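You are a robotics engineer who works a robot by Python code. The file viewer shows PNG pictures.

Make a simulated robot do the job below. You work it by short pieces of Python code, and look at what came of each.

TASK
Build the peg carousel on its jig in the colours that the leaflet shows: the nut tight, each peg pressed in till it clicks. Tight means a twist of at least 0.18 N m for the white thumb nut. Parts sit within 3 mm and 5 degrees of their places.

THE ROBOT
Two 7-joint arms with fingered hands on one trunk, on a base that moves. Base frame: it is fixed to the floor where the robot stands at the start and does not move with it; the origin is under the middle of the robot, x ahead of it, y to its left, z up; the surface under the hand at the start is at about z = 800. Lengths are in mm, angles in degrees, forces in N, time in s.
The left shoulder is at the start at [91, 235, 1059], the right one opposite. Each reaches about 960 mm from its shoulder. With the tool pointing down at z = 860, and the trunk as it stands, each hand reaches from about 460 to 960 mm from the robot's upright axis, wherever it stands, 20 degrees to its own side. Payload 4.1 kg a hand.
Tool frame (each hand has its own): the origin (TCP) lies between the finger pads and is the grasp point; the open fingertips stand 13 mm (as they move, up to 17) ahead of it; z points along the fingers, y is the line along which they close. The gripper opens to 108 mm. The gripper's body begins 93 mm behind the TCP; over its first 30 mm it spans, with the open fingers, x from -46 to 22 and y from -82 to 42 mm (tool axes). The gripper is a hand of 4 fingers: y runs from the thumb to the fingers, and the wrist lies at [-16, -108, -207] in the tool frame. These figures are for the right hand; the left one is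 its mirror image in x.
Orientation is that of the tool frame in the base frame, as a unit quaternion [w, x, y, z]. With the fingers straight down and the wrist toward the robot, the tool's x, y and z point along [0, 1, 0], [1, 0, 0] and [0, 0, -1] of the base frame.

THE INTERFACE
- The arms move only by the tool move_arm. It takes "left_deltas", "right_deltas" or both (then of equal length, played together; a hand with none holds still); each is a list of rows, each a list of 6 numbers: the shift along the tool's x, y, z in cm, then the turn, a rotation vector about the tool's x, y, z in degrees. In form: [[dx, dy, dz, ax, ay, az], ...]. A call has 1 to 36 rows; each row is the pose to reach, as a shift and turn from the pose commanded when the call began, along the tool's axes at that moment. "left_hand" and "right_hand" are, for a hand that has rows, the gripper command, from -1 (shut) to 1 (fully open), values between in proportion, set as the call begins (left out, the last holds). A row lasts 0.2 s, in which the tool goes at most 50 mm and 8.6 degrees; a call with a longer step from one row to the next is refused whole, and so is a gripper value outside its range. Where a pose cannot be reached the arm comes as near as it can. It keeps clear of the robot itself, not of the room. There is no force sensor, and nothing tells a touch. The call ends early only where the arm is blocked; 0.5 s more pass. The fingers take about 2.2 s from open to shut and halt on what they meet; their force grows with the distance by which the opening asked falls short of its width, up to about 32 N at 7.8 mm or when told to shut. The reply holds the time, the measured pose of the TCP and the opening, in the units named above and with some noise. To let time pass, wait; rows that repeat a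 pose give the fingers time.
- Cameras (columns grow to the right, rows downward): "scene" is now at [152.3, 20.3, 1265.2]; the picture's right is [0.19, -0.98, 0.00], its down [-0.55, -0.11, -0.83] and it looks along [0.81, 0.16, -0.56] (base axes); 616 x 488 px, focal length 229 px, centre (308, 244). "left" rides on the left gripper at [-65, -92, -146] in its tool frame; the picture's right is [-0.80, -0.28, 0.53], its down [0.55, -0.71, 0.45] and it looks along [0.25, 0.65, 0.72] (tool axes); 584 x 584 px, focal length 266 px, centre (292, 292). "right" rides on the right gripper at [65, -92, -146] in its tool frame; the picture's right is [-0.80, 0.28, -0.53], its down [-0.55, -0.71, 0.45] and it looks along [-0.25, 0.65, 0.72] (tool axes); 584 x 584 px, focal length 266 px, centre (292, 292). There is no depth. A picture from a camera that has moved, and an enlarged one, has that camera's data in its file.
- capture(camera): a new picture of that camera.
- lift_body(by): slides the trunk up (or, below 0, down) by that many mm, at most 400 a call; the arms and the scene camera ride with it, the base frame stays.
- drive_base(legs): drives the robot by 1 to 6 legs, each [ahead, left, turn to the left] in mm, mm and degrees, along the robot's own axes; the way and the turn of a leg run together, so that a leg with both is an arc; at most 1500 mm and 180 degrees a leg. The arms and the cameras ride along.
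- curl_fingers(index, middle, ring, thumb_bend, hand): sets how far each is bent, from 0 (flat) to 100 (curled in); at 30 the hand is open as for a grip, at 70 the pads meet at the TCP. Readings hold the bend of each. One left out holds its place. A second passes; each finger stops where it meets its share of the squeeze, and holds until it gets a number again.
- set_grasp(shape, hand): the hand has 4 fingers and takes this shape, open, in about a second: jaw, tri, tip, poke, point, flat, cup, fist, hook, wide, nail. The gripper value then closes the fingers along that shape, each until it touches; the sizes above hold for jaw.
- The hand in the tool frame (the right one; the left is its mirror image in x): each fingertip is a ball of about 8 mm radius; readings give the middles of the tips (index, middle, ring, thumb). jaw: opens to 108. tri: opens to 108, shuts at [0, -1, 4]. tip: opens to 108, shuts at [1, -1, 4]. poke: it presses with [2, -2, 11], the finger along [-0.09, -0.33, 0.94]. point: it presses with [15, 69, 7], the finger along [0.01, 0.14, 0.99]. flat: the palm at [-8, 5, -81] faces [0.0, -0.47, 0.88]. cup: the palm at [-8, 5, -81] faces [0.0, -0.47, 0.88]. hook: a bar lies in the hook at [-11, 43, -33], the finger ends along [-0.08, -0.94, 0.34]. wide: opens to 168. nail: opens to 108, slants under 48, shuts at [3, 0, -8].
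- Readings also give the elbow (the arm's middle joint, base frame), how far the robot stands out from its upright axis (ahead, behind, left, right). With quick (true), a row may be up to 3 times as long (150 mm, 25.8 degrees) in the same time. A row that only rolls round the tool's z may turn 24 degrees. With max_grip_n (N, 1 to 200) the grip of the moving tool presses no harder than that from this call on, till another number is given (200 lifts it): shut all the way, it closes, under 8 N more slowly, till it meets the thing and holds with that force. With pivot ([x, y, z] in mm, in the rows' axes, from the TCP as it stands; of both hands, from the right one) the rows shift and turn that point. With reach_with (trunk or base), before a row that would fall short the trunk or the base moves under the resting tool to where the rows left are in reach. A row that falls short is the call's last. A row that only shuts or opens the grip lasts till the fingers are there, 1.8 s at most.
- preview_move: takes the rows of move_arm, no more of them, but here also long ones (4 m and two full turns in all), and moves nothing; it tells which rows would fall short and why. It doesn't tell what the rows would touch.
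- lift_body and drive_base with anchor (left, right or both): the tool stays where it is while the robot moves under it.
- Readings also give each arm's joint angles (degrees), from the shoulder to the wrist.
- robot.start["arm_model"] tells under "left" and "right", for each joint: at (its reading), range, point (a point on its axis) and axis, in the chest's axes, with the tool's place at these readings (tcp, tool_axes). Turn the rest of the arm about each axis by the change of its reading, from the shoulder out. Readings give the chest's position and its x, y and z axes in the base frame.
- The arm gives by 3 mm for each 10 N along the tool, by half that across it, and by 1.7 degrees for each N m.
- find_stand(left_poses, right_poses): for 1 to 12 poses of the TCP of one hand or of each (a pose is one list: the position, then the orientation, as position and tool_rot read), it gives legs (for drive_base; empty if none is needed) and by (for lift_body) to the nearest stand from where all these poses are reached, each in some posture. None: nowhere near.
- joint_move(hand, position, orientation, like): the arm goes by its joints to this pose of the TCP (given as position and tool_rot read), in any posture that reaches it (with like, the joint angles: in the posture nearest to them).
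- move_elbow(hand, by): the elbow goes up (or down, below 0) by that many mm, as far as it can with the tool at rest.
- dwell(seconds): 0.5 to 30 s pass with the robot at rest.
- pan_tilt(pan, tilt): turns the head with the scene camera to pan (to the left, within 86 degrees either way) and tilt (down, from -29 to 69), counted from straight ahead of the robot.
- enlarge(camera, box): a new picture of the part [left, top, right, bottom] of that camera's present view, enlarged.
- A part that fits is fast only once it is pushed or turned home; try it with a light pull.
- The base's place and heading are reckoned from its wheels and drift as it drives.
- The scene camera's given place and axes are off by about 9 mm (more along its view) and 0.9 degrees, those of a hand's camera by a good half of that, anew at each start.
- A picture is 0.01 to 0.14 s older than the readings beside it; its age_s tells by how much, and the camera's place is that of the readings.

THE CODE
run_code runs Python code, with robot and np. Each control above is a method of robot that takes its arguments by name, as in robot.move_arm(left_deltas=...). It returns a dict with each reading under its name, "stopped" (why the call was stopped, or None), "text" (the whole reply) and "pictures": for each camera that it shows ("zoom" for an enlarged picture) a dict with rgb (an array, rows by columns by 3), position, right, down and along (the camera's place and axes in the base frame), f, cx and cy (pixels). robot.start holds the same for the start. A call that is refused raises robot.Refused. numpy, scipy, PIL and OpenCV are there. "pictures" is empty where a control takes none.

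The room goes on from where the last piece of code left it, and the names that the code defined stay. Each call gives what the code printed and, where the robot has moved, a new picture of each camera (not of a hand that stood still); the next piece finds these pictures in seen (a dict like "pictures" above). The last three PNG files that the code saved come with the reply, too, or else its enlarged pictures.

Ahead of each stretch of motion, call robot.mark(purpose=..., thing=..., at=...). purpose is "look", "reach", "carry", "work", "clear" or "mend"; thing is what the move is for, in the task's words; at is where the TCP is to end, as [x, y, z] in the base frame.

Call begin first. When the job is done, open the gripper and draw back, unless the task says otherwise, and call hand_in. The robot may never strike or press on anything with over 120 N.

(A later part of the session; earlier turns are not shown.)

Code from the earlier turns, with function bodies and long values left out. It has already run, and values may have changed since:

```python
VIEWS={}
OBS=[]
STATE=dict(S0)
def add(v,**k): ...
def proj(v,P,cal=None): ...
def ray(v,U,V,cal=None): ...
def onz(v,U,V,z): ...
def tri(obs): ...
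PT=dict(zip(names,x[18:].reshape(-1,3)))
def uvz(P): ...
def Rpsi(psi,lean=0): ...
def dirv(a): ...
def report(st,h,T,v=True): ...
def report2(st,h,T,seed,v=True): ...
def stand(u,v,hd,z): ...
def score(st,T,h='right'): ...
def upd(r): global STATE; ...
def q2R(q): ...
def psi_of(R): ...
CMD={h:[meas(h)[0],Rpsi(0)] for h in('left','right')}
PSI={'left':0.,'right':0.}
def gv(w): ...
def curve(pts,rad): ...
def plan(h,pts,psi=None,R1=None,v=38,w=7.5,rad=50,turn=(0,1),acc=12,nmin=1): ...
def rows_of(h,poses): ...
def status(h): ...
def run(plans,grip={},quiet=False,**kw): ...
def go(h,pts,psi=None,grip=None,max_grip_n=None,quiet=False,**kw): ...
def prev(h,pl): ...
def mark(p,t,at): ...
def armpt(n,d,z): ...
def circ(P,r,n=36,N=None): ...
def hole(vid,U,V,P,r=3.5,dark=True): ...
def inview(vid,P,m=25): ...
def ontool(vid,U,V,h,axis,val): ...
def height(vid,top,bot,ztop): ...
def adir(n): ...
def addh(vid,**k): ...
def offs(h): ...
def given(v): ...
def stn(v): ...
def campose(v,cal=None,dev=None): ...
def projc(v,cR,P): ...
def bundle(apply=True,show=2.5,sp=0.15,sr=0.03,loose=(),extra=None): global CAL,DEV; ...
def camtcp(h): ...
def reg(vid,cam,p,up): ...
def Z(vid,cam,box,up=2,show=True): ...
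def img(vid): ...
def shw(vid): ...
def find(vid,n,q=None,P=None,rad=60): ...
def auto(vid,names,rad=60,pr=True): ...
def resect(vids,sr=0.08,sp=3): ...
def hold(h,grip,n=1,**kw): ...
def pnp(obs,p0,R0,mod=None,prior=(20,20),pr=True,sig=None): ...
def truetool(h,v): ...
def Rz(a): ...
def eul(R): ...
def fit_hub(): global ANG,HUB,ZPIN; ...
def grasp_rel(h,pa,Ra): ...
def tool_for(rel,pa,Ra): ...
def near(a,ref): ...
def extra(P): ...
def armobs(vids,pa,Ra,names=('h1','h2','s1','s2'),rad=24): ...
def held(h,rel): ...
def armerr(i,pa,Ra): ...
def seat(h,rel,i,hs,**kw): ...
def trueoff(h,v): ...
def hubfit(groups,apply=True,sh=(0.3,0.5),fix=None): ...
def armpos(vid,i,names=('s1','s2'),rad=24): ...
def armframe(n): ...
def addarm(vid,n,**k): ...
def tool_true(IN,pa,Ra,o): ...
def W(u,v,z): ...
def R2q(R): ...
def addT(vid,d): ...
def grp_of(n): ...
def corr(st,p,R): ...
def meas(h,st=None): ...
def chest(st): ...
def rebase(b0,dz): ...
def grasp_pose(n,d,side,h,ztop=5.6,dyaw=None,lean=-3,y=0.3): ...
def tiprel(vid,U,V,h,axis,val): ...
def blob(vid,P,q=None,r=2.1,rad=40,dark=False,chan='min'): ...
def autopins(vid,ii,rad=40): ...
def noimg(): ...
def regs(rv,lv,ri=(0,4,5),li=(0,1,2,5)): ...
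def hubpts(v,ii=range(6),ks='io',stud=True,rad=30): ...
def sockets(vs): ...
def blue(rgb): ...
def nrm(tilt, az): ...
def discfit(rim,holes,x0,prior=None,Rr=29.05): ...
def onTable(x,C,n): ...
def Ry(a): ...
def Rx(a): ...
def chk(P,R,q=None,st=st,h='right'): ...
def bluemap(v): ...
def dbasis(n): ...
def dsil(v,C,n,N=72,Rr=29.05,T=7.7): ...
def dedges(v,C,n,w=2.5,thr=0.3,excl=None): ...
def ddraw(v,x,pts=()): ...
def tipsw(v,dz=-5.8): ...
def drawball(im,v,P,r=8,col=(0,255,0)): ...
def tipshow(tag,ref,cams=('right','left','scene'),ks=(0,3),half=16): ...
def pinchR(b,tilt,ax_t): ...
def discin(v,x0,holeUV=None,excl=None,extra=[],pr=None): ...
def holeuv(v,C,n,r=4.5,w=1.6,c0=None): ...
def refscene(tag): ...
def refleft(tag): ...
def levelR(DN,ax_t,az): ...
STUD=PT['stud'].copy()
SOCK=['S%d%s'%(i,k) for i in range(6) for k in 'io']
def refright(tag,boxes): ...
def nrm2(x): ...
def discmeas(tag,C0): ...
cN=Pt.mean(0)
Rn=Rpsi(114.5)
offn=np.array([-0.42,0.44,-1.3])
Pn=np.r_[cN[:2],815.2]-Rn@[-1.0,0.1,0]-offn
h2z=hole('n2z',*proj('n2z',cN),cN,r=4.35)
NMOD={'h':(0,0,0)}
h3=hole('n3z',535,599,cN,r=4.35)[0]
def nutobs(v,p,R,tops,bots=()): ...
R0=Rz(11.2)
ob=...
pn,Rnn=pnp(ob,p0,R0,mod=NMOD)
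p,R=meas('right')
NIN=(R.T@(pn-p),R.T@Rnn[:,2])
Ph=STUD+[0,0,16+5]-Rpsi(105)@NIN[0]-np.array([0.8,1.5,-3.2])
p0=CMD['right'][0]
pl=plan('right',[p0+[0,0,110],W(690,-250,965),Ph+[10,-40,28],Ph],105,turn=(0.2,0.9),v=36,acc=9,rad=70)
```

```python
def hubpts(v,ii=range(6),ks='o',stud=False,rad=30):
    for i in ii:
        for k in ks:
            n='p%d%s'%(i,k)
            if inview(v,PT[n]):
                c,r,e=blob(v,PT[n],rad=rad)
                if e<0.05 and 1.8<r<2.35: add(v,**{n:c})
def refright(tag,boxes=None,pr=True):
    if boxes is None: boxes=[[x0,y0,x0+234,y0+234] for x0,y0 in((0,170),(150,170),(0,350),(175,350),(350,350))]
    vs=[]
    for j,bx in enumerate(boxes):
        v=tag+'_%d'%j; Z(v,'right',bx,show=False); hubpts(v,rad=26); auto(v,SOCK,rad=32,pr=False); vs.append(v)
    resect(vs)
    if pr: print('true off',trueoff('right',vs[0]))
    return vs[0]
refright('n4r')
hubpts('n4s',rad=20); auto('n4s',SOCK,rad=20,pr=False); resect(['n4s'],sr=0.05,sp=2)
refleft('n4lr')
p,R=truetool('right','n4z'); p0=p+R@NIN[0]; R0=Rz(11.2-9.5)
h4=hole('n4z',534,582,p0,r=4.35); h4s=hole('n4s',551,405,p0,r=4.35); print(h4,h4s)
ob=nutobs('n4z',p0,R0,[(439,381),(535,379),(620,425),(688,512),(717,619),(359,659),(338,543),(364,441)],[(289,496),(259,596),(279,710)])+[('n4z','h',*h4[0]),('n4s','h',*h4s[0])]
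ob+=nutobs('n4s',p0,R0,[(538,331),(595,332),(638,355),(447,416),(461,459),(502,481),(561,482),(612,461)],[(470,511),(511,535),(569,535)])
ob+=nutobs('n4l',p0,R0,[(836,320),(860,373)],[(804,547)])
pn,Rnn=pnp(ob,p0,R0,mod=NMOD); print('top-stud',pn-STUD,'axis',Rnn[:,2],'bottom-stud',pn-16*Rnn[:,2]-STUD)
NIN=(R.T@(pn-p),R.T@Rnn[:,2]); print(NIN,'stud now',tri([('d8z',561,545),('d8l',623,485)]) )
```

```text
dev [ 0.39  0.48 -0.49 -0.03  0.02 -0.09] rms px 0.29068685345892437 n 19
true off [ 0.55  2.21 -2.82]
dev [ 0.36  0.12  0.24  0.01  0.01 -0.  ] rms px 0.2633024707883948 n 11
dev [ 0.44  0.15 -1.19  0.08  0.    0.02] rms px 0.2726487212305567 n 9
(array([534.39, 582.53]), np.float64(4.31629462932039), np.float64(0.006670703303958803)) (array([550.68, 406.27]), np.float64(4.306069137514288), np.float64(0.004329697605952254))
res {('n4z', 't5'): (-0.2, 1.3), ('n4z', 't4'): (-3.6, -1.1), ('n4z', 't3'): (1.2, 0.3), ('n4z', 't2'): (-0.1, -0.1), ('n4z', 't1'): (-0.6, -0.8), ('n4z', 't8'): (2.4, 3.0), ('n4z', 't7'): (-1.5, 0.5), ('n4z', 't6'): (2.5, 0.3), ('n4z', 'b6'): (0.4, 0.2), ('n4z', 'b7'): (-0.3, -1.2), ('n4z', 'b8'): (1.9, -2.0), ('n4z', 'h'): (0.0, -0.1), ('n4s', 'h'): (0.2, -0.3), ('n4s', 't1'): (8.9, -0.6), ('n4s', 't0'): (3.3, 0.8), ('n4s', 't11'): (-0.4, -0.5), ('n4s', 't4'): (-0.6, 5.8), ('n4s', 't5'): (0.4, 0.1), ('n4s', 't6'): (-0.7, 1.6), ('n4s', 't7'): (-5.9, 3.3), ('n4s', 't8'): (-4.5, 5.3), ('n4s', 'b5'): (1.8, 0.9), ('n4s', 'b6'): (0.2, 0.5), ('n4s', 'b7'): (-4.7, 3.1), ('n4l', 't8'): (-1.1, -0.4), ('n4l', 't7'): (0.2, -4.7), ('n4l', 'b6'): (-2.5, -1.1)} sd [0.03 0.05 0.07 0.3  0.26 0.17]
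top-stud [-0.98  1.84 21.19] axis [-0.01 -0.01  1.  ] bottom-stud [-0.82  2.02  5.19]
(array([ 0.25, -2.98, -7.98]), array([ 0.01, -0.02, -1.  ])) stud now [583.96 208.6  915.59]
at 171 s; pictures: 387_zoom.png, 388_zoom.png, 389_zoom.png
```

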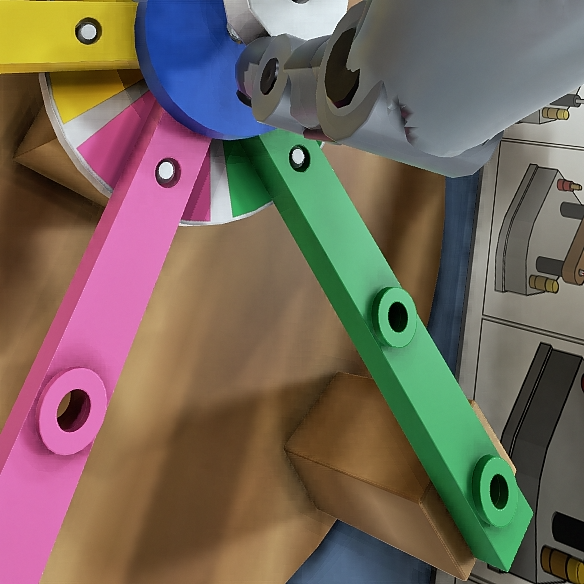

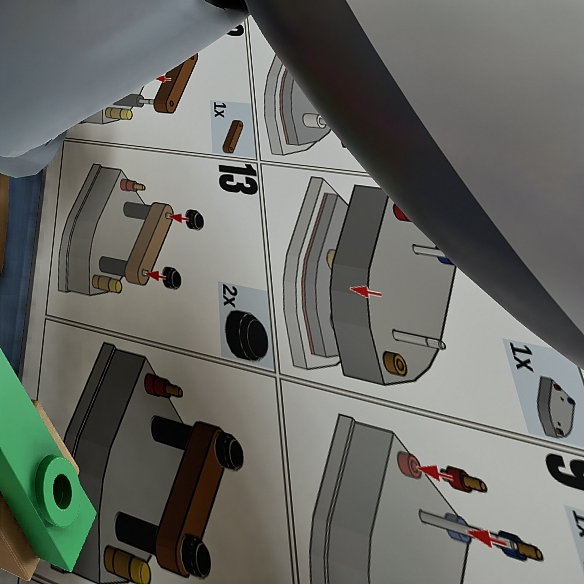

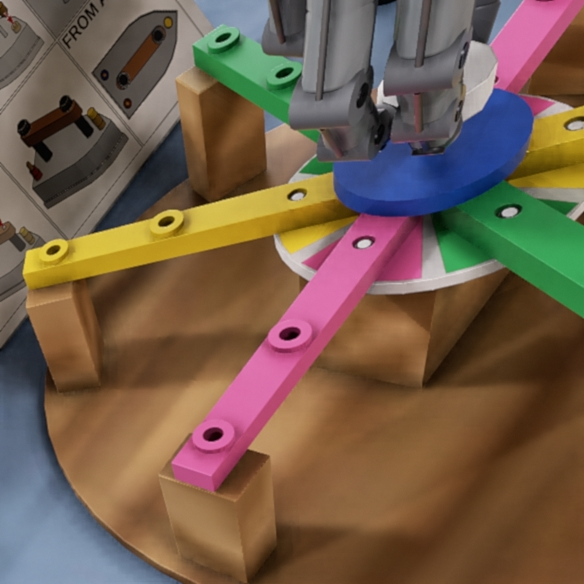

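```python
def nutmeas(tag,P0,scene=True):
    refright(tag+'r'); Z(tag+'z','right',[235,280,365,410],show=False)
    p,R=truetool('right',tag+'z'); q=proj(tag+'z',P0)
    g=VIEWS[tag+'z']['rgb'].max(2); up=2
    h=find(tag+'z','x',P=P0,rad=60); h=hole(tag+'z',*h[0],P0,r=4.32); h=hole(tag+'z',*h[0],P0,r=4.32); ob=[(tag+'z',*h[0])]
    out=[h]
    if scene:
        Z(tag+'s','scene',[228,270,308,334],show=False); hubpts(tag+'s',rad=20); auto(tag+'s',SOCK,rad=20,pr=False)
        if sum(o[0]==tag+'s' for o in OBS)>=4: resect([tag+'s'],sr=0.05,sp=2)
        h=find(tag+'s','x',P=P0,rad=30); h=hole(tag+'s',*h[0],P0,r=4.32); h=hole(tag+'s',*h[0],P0,r=4.32); out.append(h)
        if h[2]<0.03 and 4.1<h[1]<4.55: ob.append((tag+'s',*h[0]))
    print(out)
    if len(ob)>1: C=tri(ob); print('two views',end=' ')
    else:
        c,d=ray(*ob[0]); C=c+d*((STUD-c)[:2]@d[:2])/(d[:2]@d[:2]); print('one view',end=' ')
    print('top-stud',C-STUD,'in hand',R.T@(C-p)); return C
mark('carry','white thumb nut',CMD['right'][0]+[0.8,-2,-6])
go('right',[CMD['right'][0]+[0.85,-2.0,-4.2]],105,v=5,acc=4)
C=nutmeas('n5',STUD+[0,0,17]); shw('n5s')
```

```text
right t 171.8 at [581.6 213.9 927.6] off [ 0.99  1.68 -0.76] rot off [-0.31 -0.27 -0.05] w 21.8 q [ 96.  25. -82. 106.  88. -44.  11.] stop None
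dev [-0.24 -0.26 -1.39 -0.    0.02 -0.  ] rms px 0.26449215064042203 n 19
true off [ 0.7   1.42 -2.17]
dev [ 0.31  0.09  0.21  0.01  0.01 -0.  ] rms px 0.27242445340434734 n 10
[(array([532.81, 583.63]), np.float64(4.394127324321483), np.float64(0.006612940466649064)), (array([572.82, 424.27]), np.float64(4.324698842324404), np.float64(0.005306853334209105))]
two views top-stud [ 0.06 -0.91 17.32] in hand [ 0.2  -2.94 -7.65]
at 172 s; pictures: scene, right, n5s.png
```

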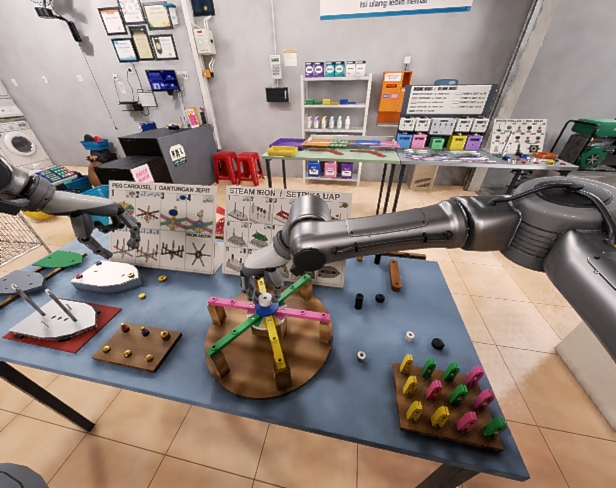

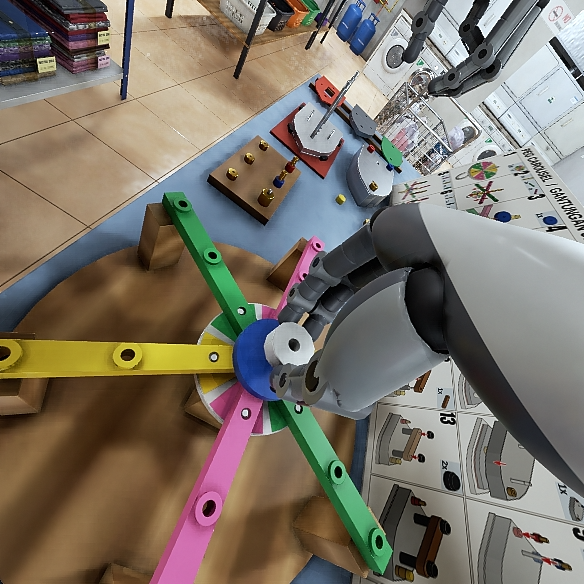

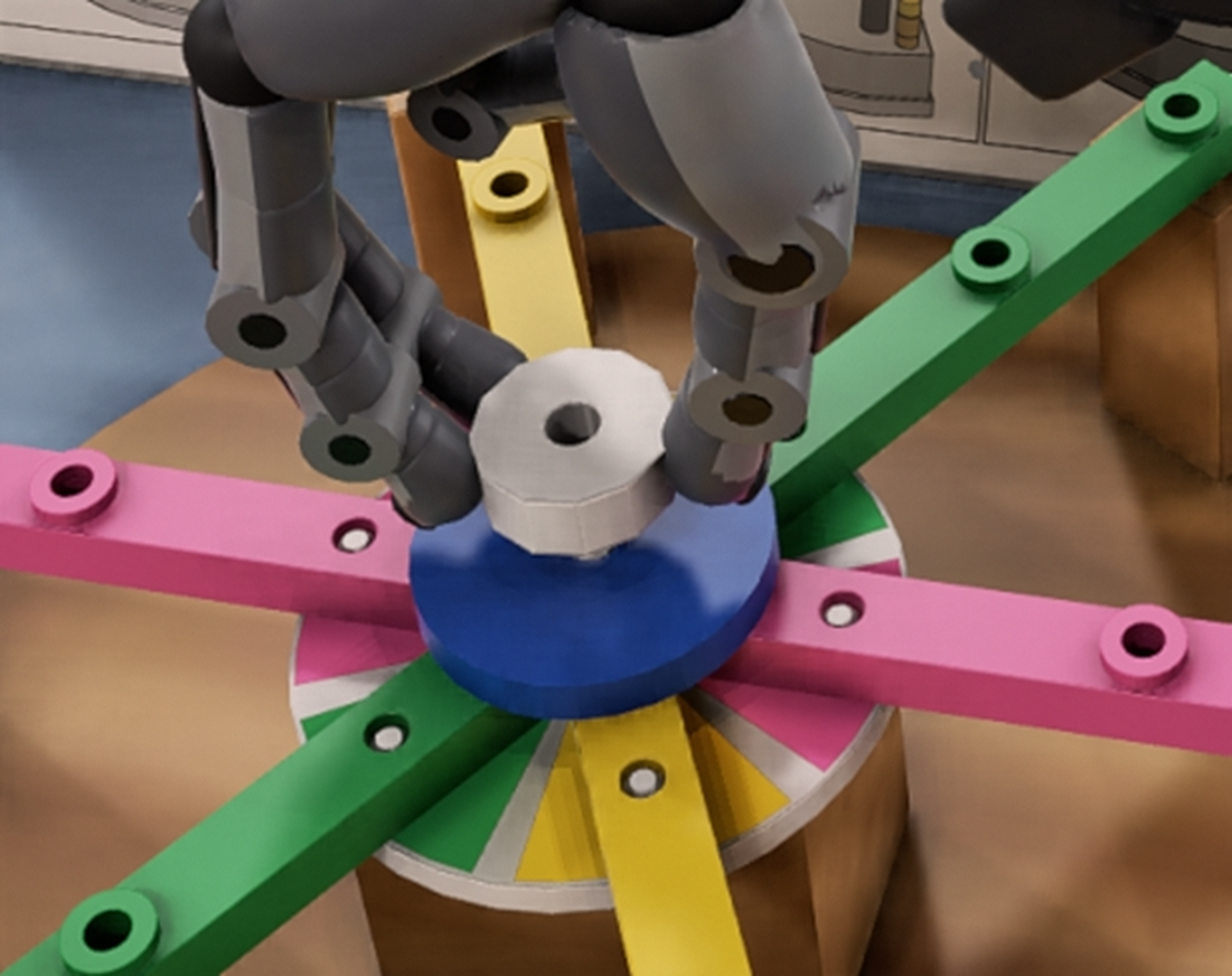

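```python
go('right',[CMD['right'][0]+[-0.15,0.65,-1.0],CMD['right'][0]+[-0.15,0.65,-5.8]],105,v=2.5,acc=2.5,rad=1)
C=nutmeas('n6',STUD+[0,0,12.5]); shw('n6s'); shw('n6z')
```

```text
right t 173.1 at [581.8 212.5 921.3] off [ 1.34 -0.37 -1.26] rot off [-0.31 -0.27 -0.05] w 22.1 q [ 95.  25. -82. 106.  87. -43.  12.] stop None
dev [-0.83  1.89 -1.12 -0.02  0.02 -0.07] rms px 1.0348428367528872 n 16
true off [ 0.58  1.43 -2.43]
dev [-0.02  0.81  0.29  0.01  0.02 -0.08] rms px 0.5958458347466583 n 10
[(array([534.55, 584.46]), np.float64(4.32981876400906), np.float64(0.0048383926536342825)), (array([574.24, 451.01]), np.float64(4.294350184398345), np.float64(0.004139770925968289))]
two views top-stud [-0.08 -0.2  11.31] in hand [ 0.06 -2.93 -7.71]
at 173 s; pictures: scene, right, n6s.png, n6z.png
```

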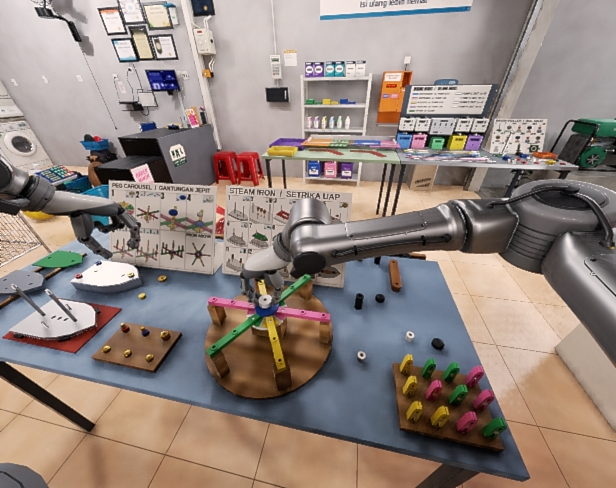

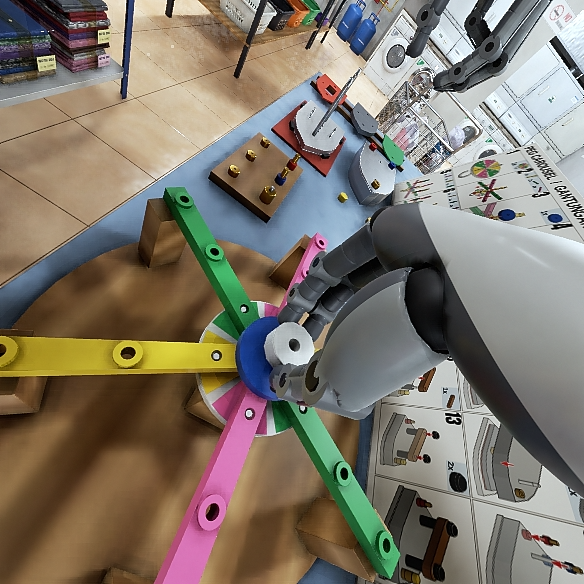

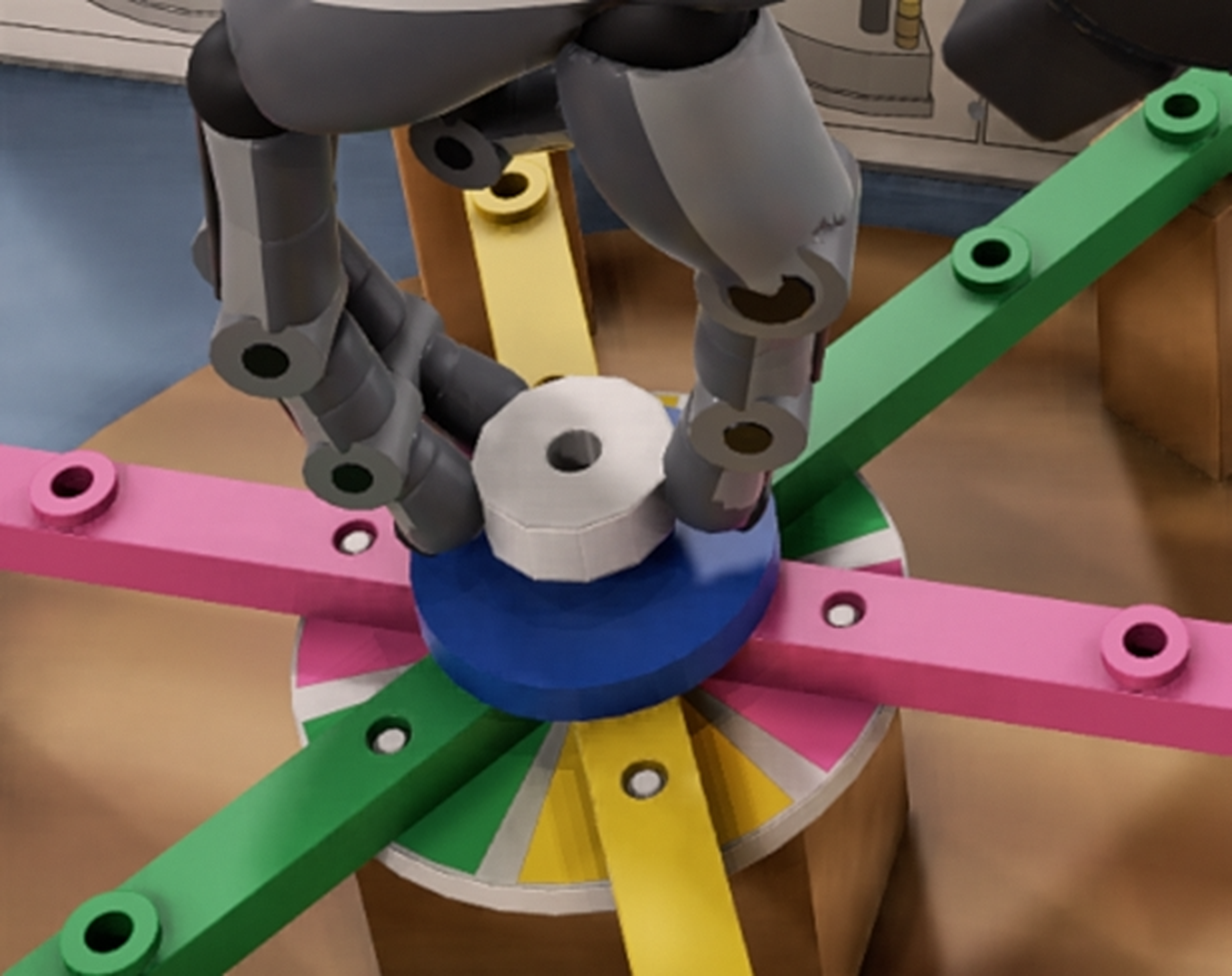

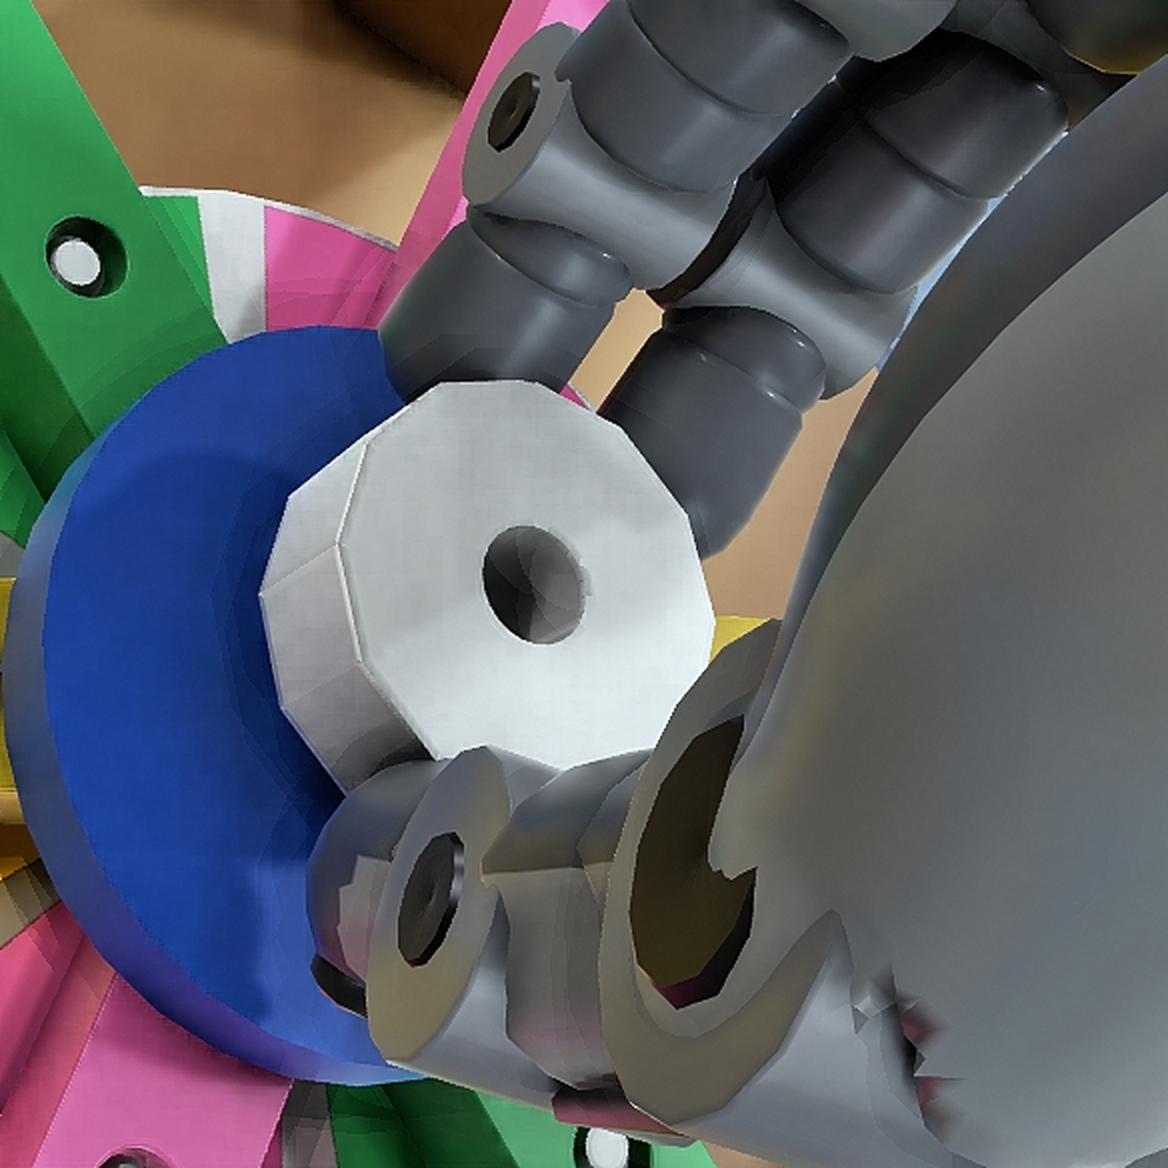

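```python
def twist(psi1,dz=0,piv=(0.1,-2.95),step=8.4,shift=(0,0),ease=True):
    p0,R0=CMD['right']; a0=PSI['right']; c=p0+R0@np.r_[piv,0]; d=psi1-a0
    n=int(np.ceil(abs(d)/step))+(1 if ease else 0)
    w=np.ones(n)
    if ease and n>2: w[0]=w[-1]=0.5
    f=np.cumsum(w)/w.sum(); poses=[]
    for x in f:
        R=Rz(d*x)@R0; poses.append((c+np.r_[np.array(shift)*x,dz*x]-R@np.r_[piv,0],R))
    return poses,psi1
mark('work','white thumb nut',CMD['right'][0]+[0,0,-1])
run({'right':twist(-30,-1.2)}); print(STATE['right_fingertips'])
C=nutmeas('n7',STUD+[0,0,10.3],scene=False); shw('n7z'); Z('n7l','left',[470,75,584,189])
```

```text
right t 177.2 at [583.4 208.7 919.9] off [-0.23  0.27 -1.46] rot off [-0.06  0.1  -0.16] w 23.2 q [114.   2. -91.  94.  90. -98. 155.] stop None
[[8.4, 16.4, 3.7], [-9.7, 16.2, 3.5], [-27.5, -4.7, -71.2], [-0.1, -23.0, 2.9]]
dev [ 1.33  0.77 -1.52 -0.1  -0.23 -0.02] rms px 2.0118519759240003 n 19
true off [ 1.66  0.78 -2.61]
[(array([528.95, 584.56]), np.float64(4.302725593748057), np.float64(0.009862592016970095))]
one view top-stud [ 0.64  0.29 10.93] in hand [ 0.94 -3.85 -8.74]
at 177 s; pictures: scene, right, n7z.png, n7l.png
```

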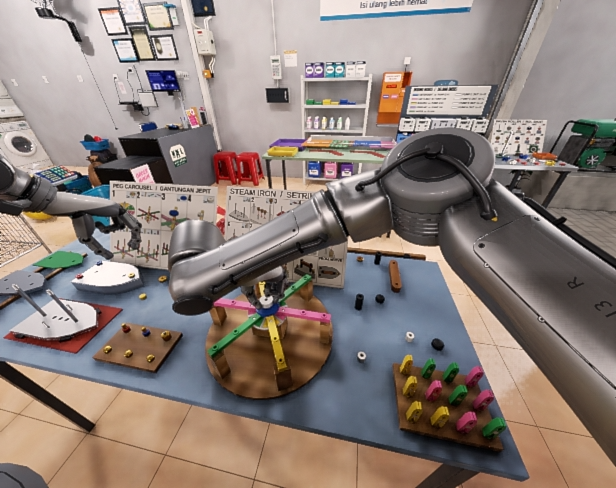

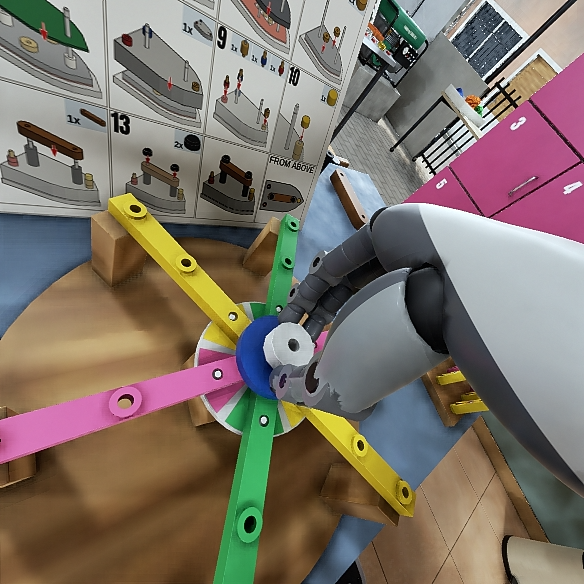

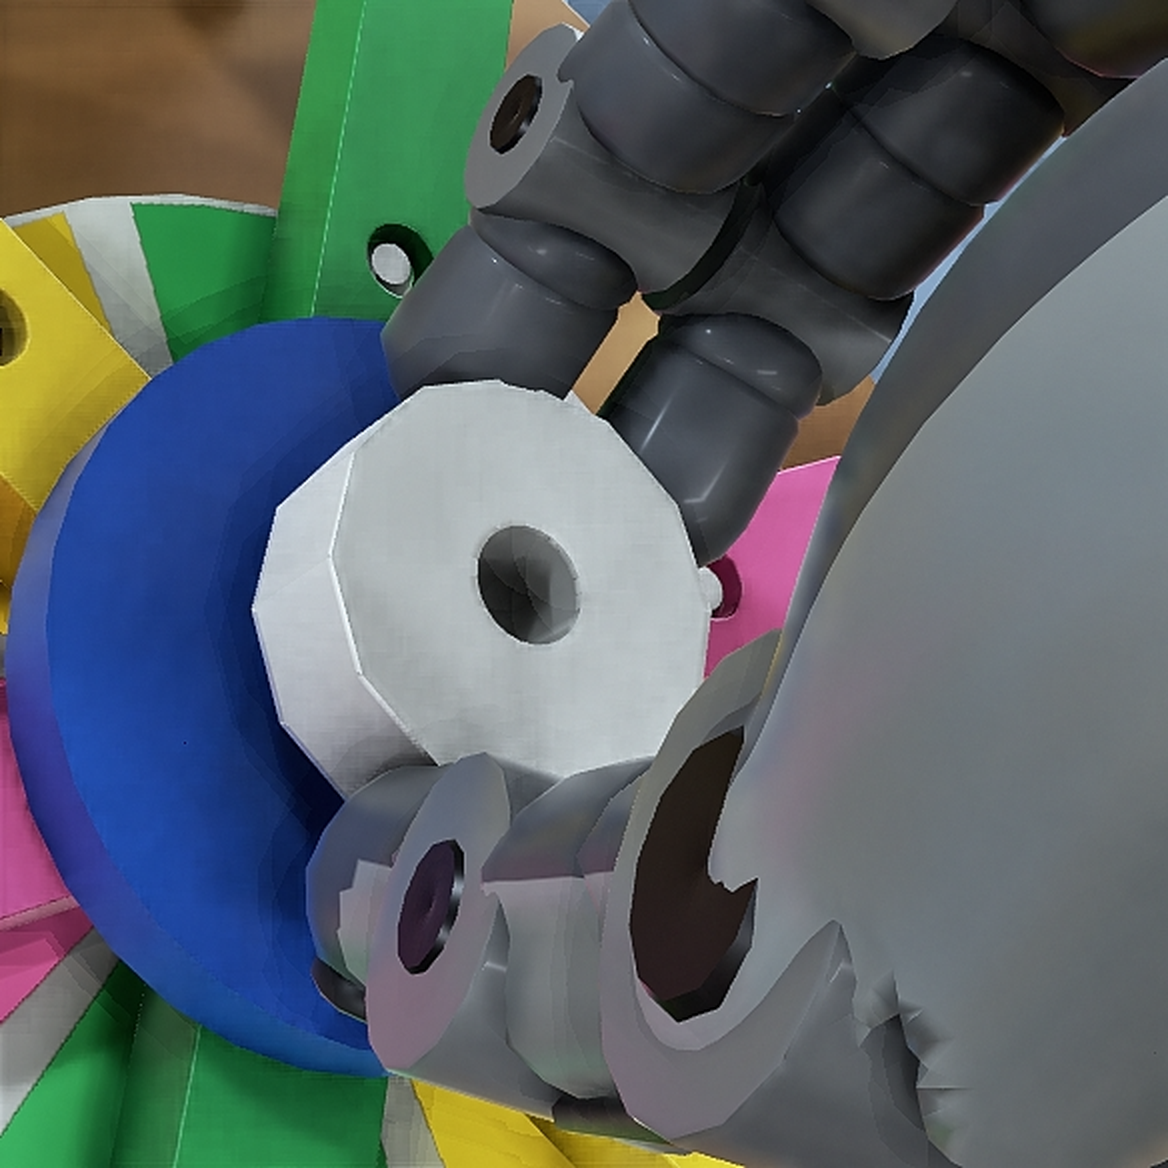

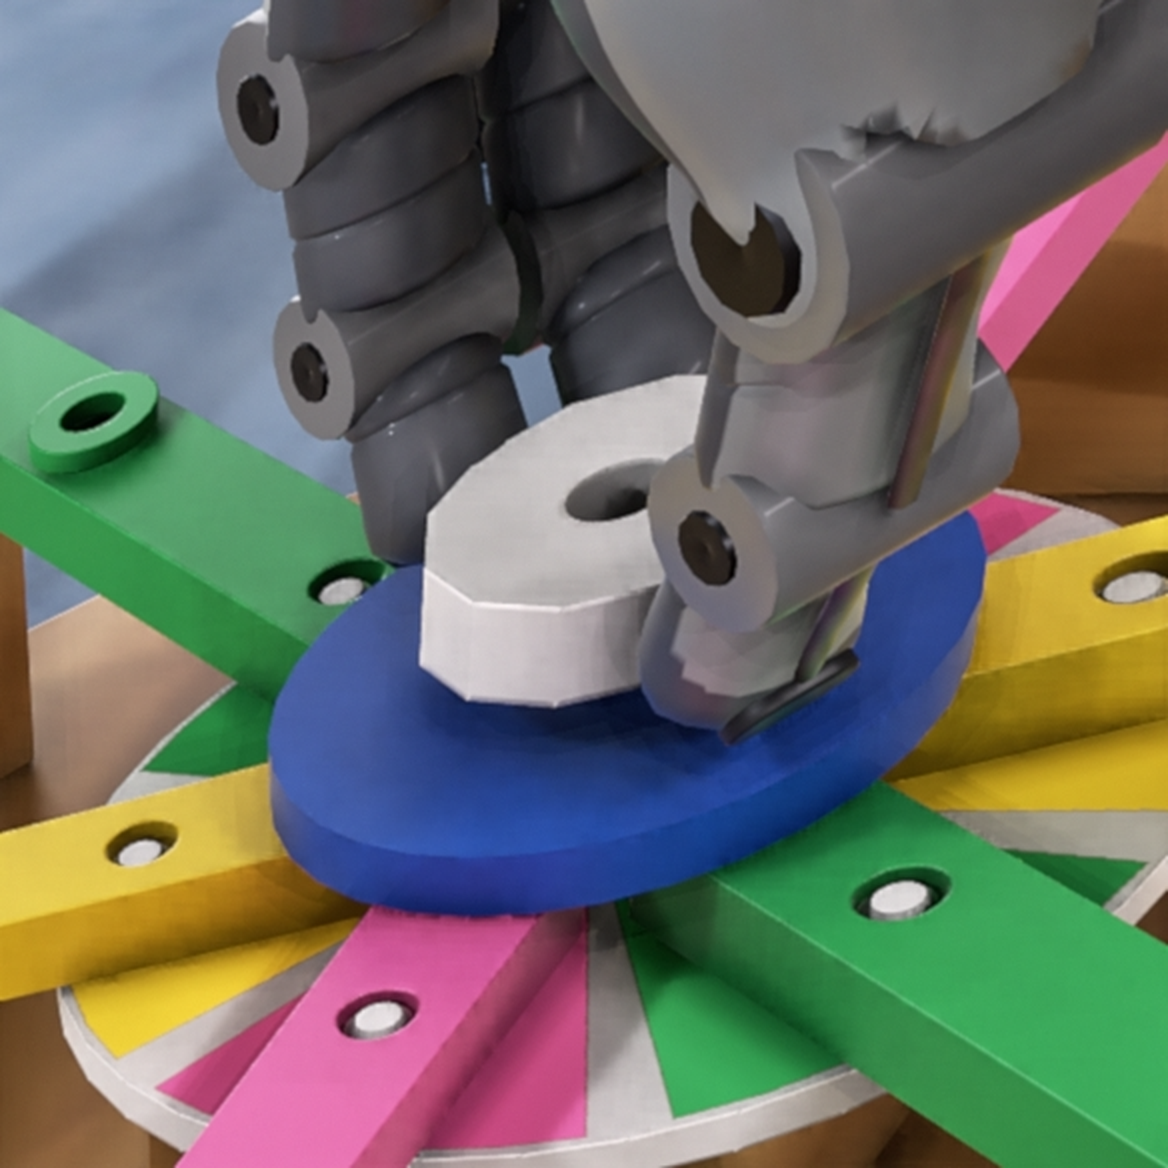

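```python
def unwind(psi1,dz=0,piv=(0.1,-2.95),step=22,wait=2,width=47):
    """open, then roll back round the nut's axis"""
    p0,R0=CMD['right']; d=psi1-PSI['right']; n=int(np.ceil(abs(d)/step))+1; w=np.ones(n); w[0]=w[-1]=0.5; f=np.cumsum(w)/w.sum()
    rows=[[0]*6]*wait+[[0,0,-dz*x/10,0,0,-d*x] for x in f]
    r=upd(robot.move_arm(right_deltas=rows,right_hand=gv(width),max_grip_n=200,pivot=[piv[0],piv[1],0]))
    c=p0+R0@np.r_[piv,0]; R=Rz(d)@R0; CMD['right']=[c+[0,0,dz]-R@np.r_[piv,0],R]; PSI['right']=psi1; status('right'); return r
mark('work','white thumb nut',CMD['right'][0])
try:
    unwind(160)
except robot.Refused as e: print('refused',e)
```

```text
right t 181.4 at [579.2 210.3 919.7] off [ 0.81 -0.79 -1.66] rot off [0.12 0.23 0.05] w 47.4 q [ 94.  12. -71.  78. 126. -76. -67.] stop None
at 181 s; pictures: scene, right
```

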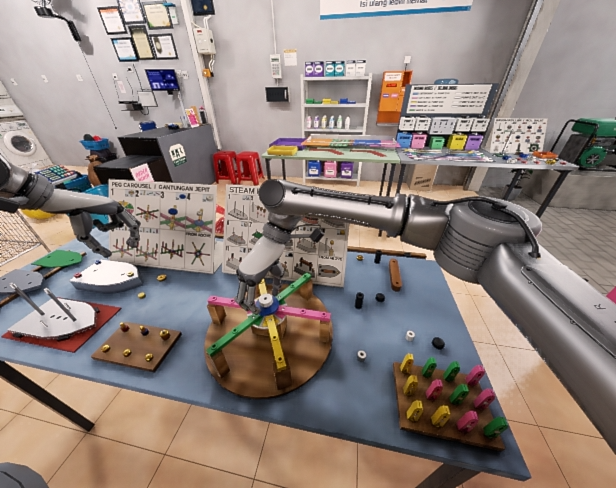

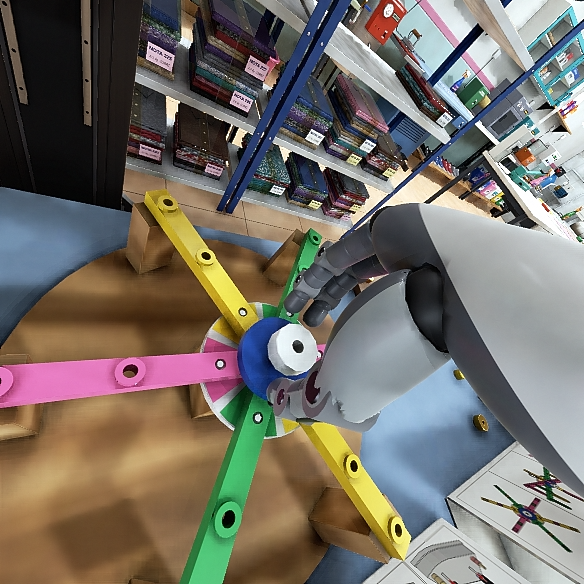

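```python
C=nutmeas('n8',STUD+[0,0,10.8]); shw('n8z'); shw('n8s'); Z('n8l','left',[470,75,584,189])
```

```text
dev [-1.28 -0.17 -1.    0.01 -0.02 -0.27] rms px 2.0375861952268486 n 18
true off [ 0.03 -0.62 -2.66]
dev [ 0.5   2.54 -1.46  0.02  0.02 -0.18] rms px 1.3918161413854437 n 9
[(array([566.56, 598.35]), np.float64(4.357110377824092), np.float64(0.004822244806250375)), (array([578.27, 434.84]), np.float64(4.293599983404006), np.float64(0.006126225724473189))]
two views top-stud [ 0.26 -0.05 10.63] in hand [-2.36 -2.97 -8.49]
at 181 s; pictures: n8z.png, n8s.png, n8l.png
```

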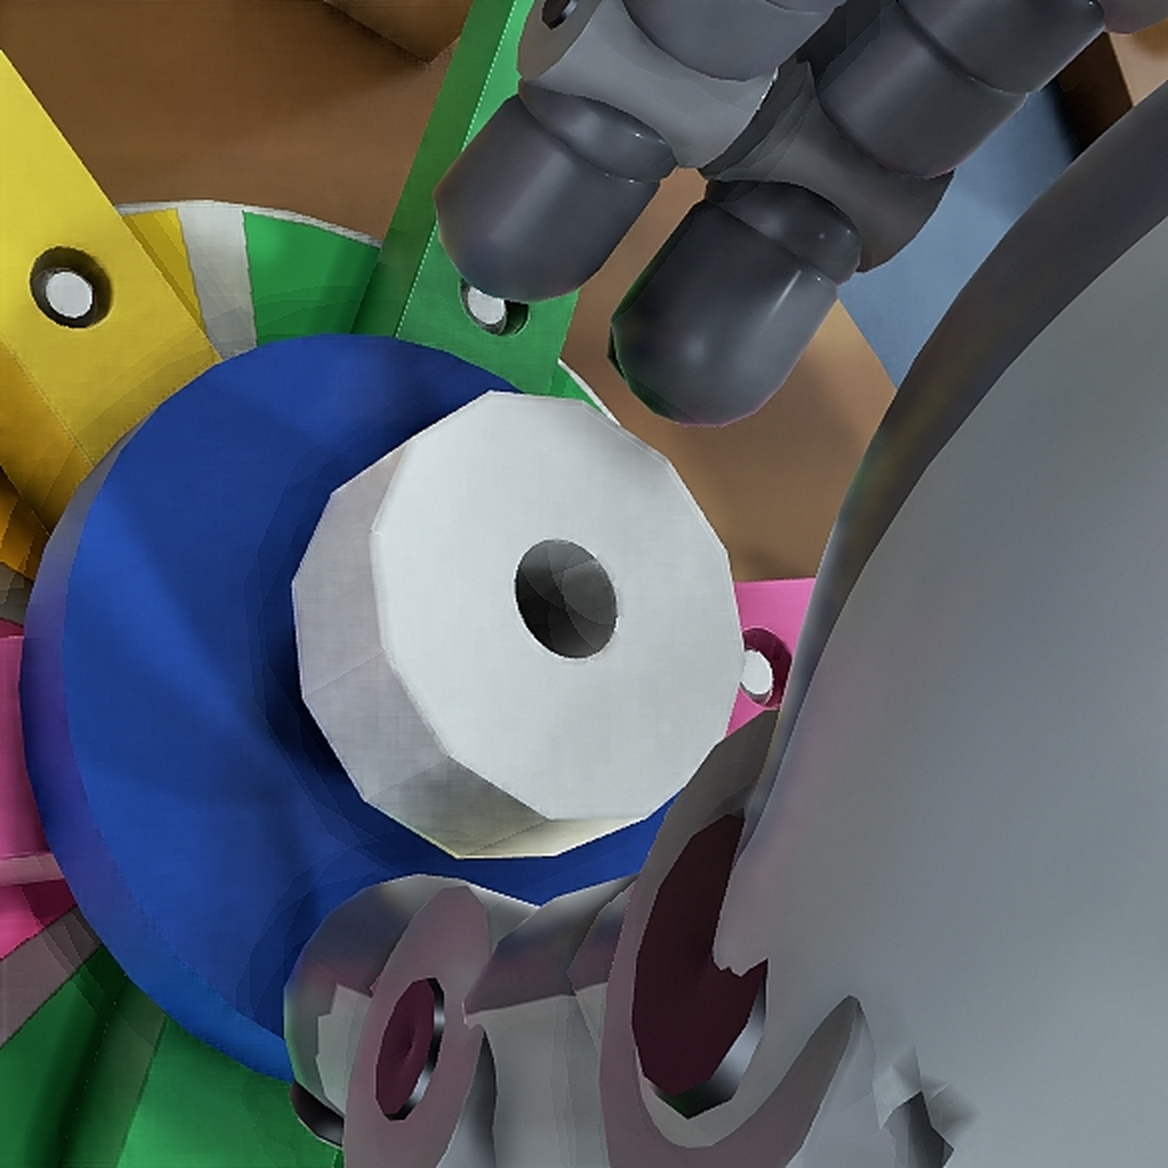

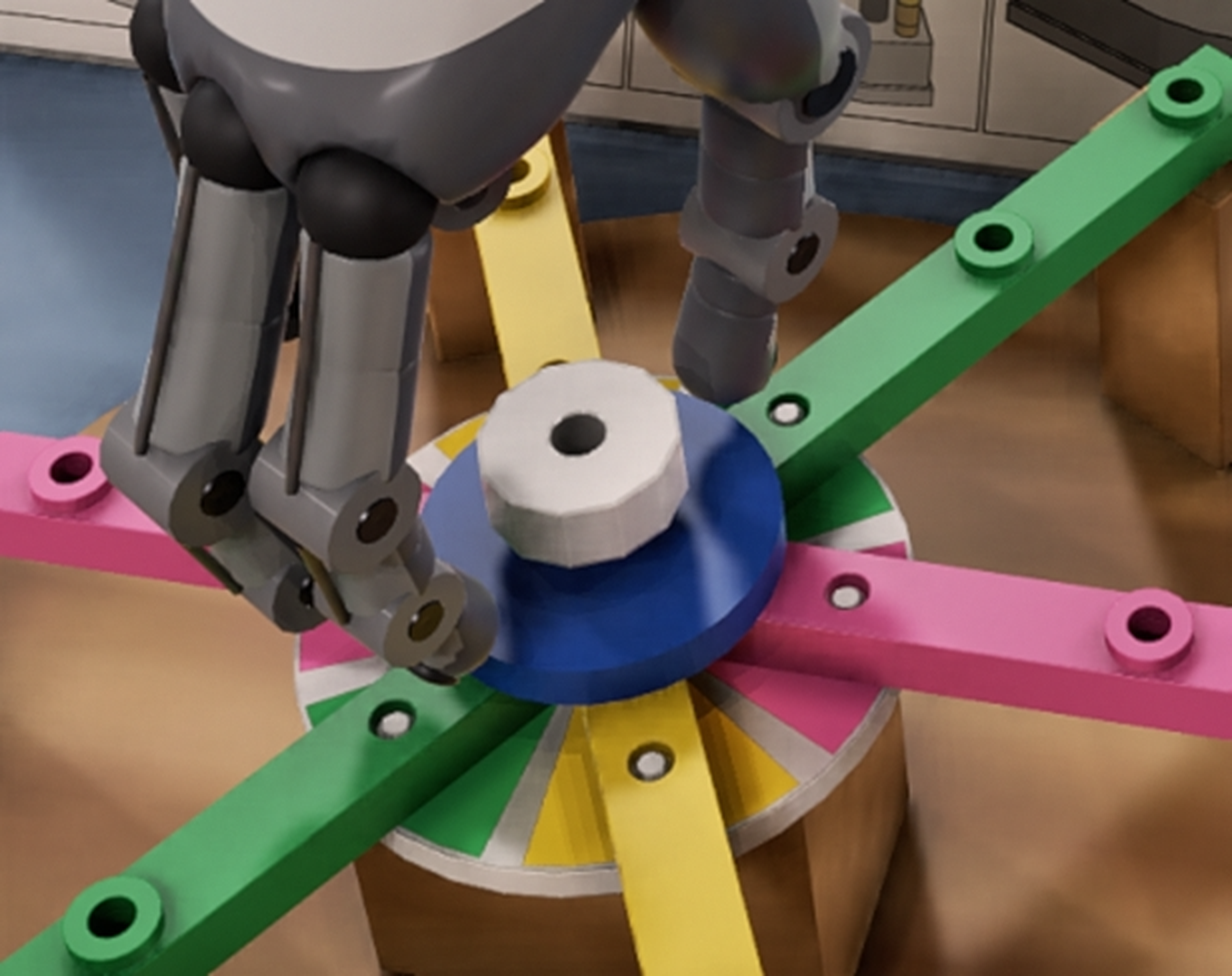

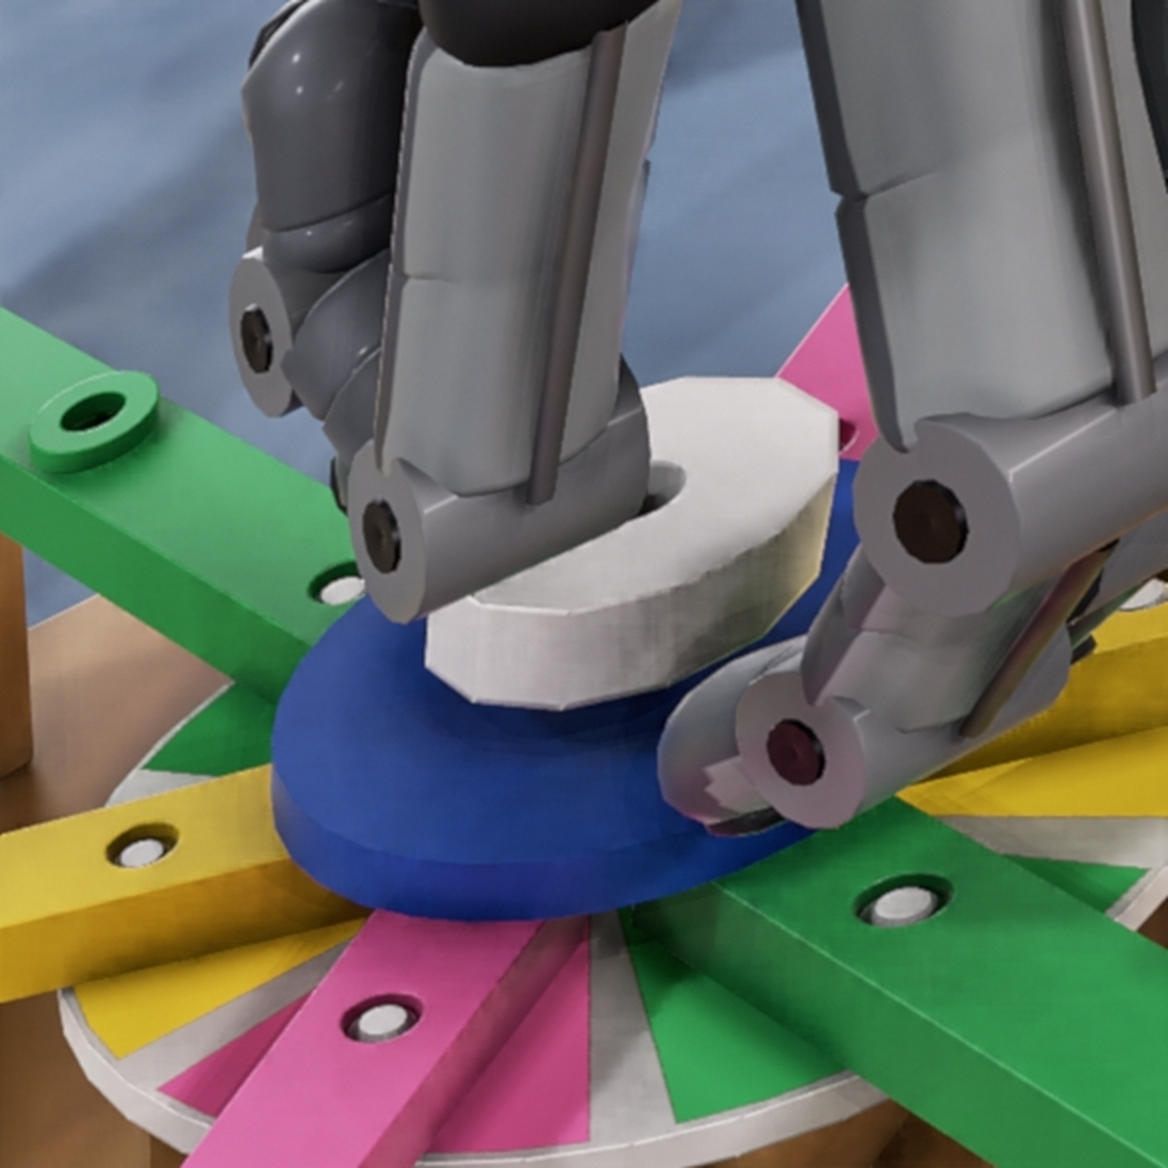

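```python
PIV=np.array([0.1,-2.95,0])
AX=CMD['right'][0]+CMD['right'][1]@PIV; print(AX)      # commanded place of the nut's axis
def dlt(psi): return np.array([np.interp(psi,[-30,105,153],[0.1,0.2,0.9]),np.interp(psi,[-30,105,153],[0.3,0.0,1.9]),0])
def nutpose(psi,z): R=Rpsi(psi); return (np.r_[AX[:2],z]+dlt(psi)-R@PIV,R)
def sweep(psi1,z1,step,grip=None,lead=0,**kw):
    a0=PSI['right']; z0=CMD['right'][0][2]; d=psi1-a0; n=int(np.ceil(abs(d)/step))+1; w=np.ones(n); w[0]=w[-1]=0.5; f=np.cumsum(w)/w.sum()
    poses=[tuple(CMD['right'])]*lead+[nutpose(a0+d*x,z0+(z1-z0)*x) for x in f]
    p0,R0=CMD['right']; rows=[]
    for (p,R),x in zip(poses,[0]*lead+list(f)):
        s=R0.T@((p+R@PIV)-(p0+R0@PIV)); rows.append([float(s[0]/10),float(s[1]/10),float(s[2]/10),0,0,float(-d*x)])
    a={} if grip is None else dict(right_hand=grip)
    r=upd(robot.move_arm(right_deltas=rows,pivot=[float(x) for x in PIV],**a,**kw)); CMD['right']=[poses[-1][0].copy(),poses[-1][1].copy()]; PSI['right']=psi1; status('right'); return r
mark('work','white thumb nut',AX+[0,0,-1])
p,R=nutpose(153,AX[2]+0.5); go('right',[p],153,nmin=2,v=5,acc=5,w=8,grip=gv(36))
try:
    sweep(-30,AX[2]-0.6,13,grip=-1,lead=1,max_grip_n=9)
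except robot.Refused as e: print('refused',e)
print(STATE['right_fingertips'])
Z('n9z','right',[235,280,365,410]); Z('n9l','left',[470,75,584,189])
```

```text
[581.13 209.99 921.36]
right t 182.3 at [581.6 211.2 920.6] off [ 2.16 -2.12 -1.26] rot off [-0.1  -0.06  0.18] w 35.8 q [ 94.  14. -72.  81. 124. -71. -60.] stop None
right t 186.6 at [584.1 209.9 919.9] off [ 0.37  1.17 -0.86] rot off [ 0.33 -0.34  0.16] w 23.0 q [114.   2. -92.  94.  91. -98. 155.] stop None
[[9.7, 17.8, 3.7], [-9.3, 15.8, 3.3], [-27.0, -3.9, -70.6], [-0.8, -22.3, 3.5]]
at 187 s; pictures: scene, right, n9z.png, n9l.png
```

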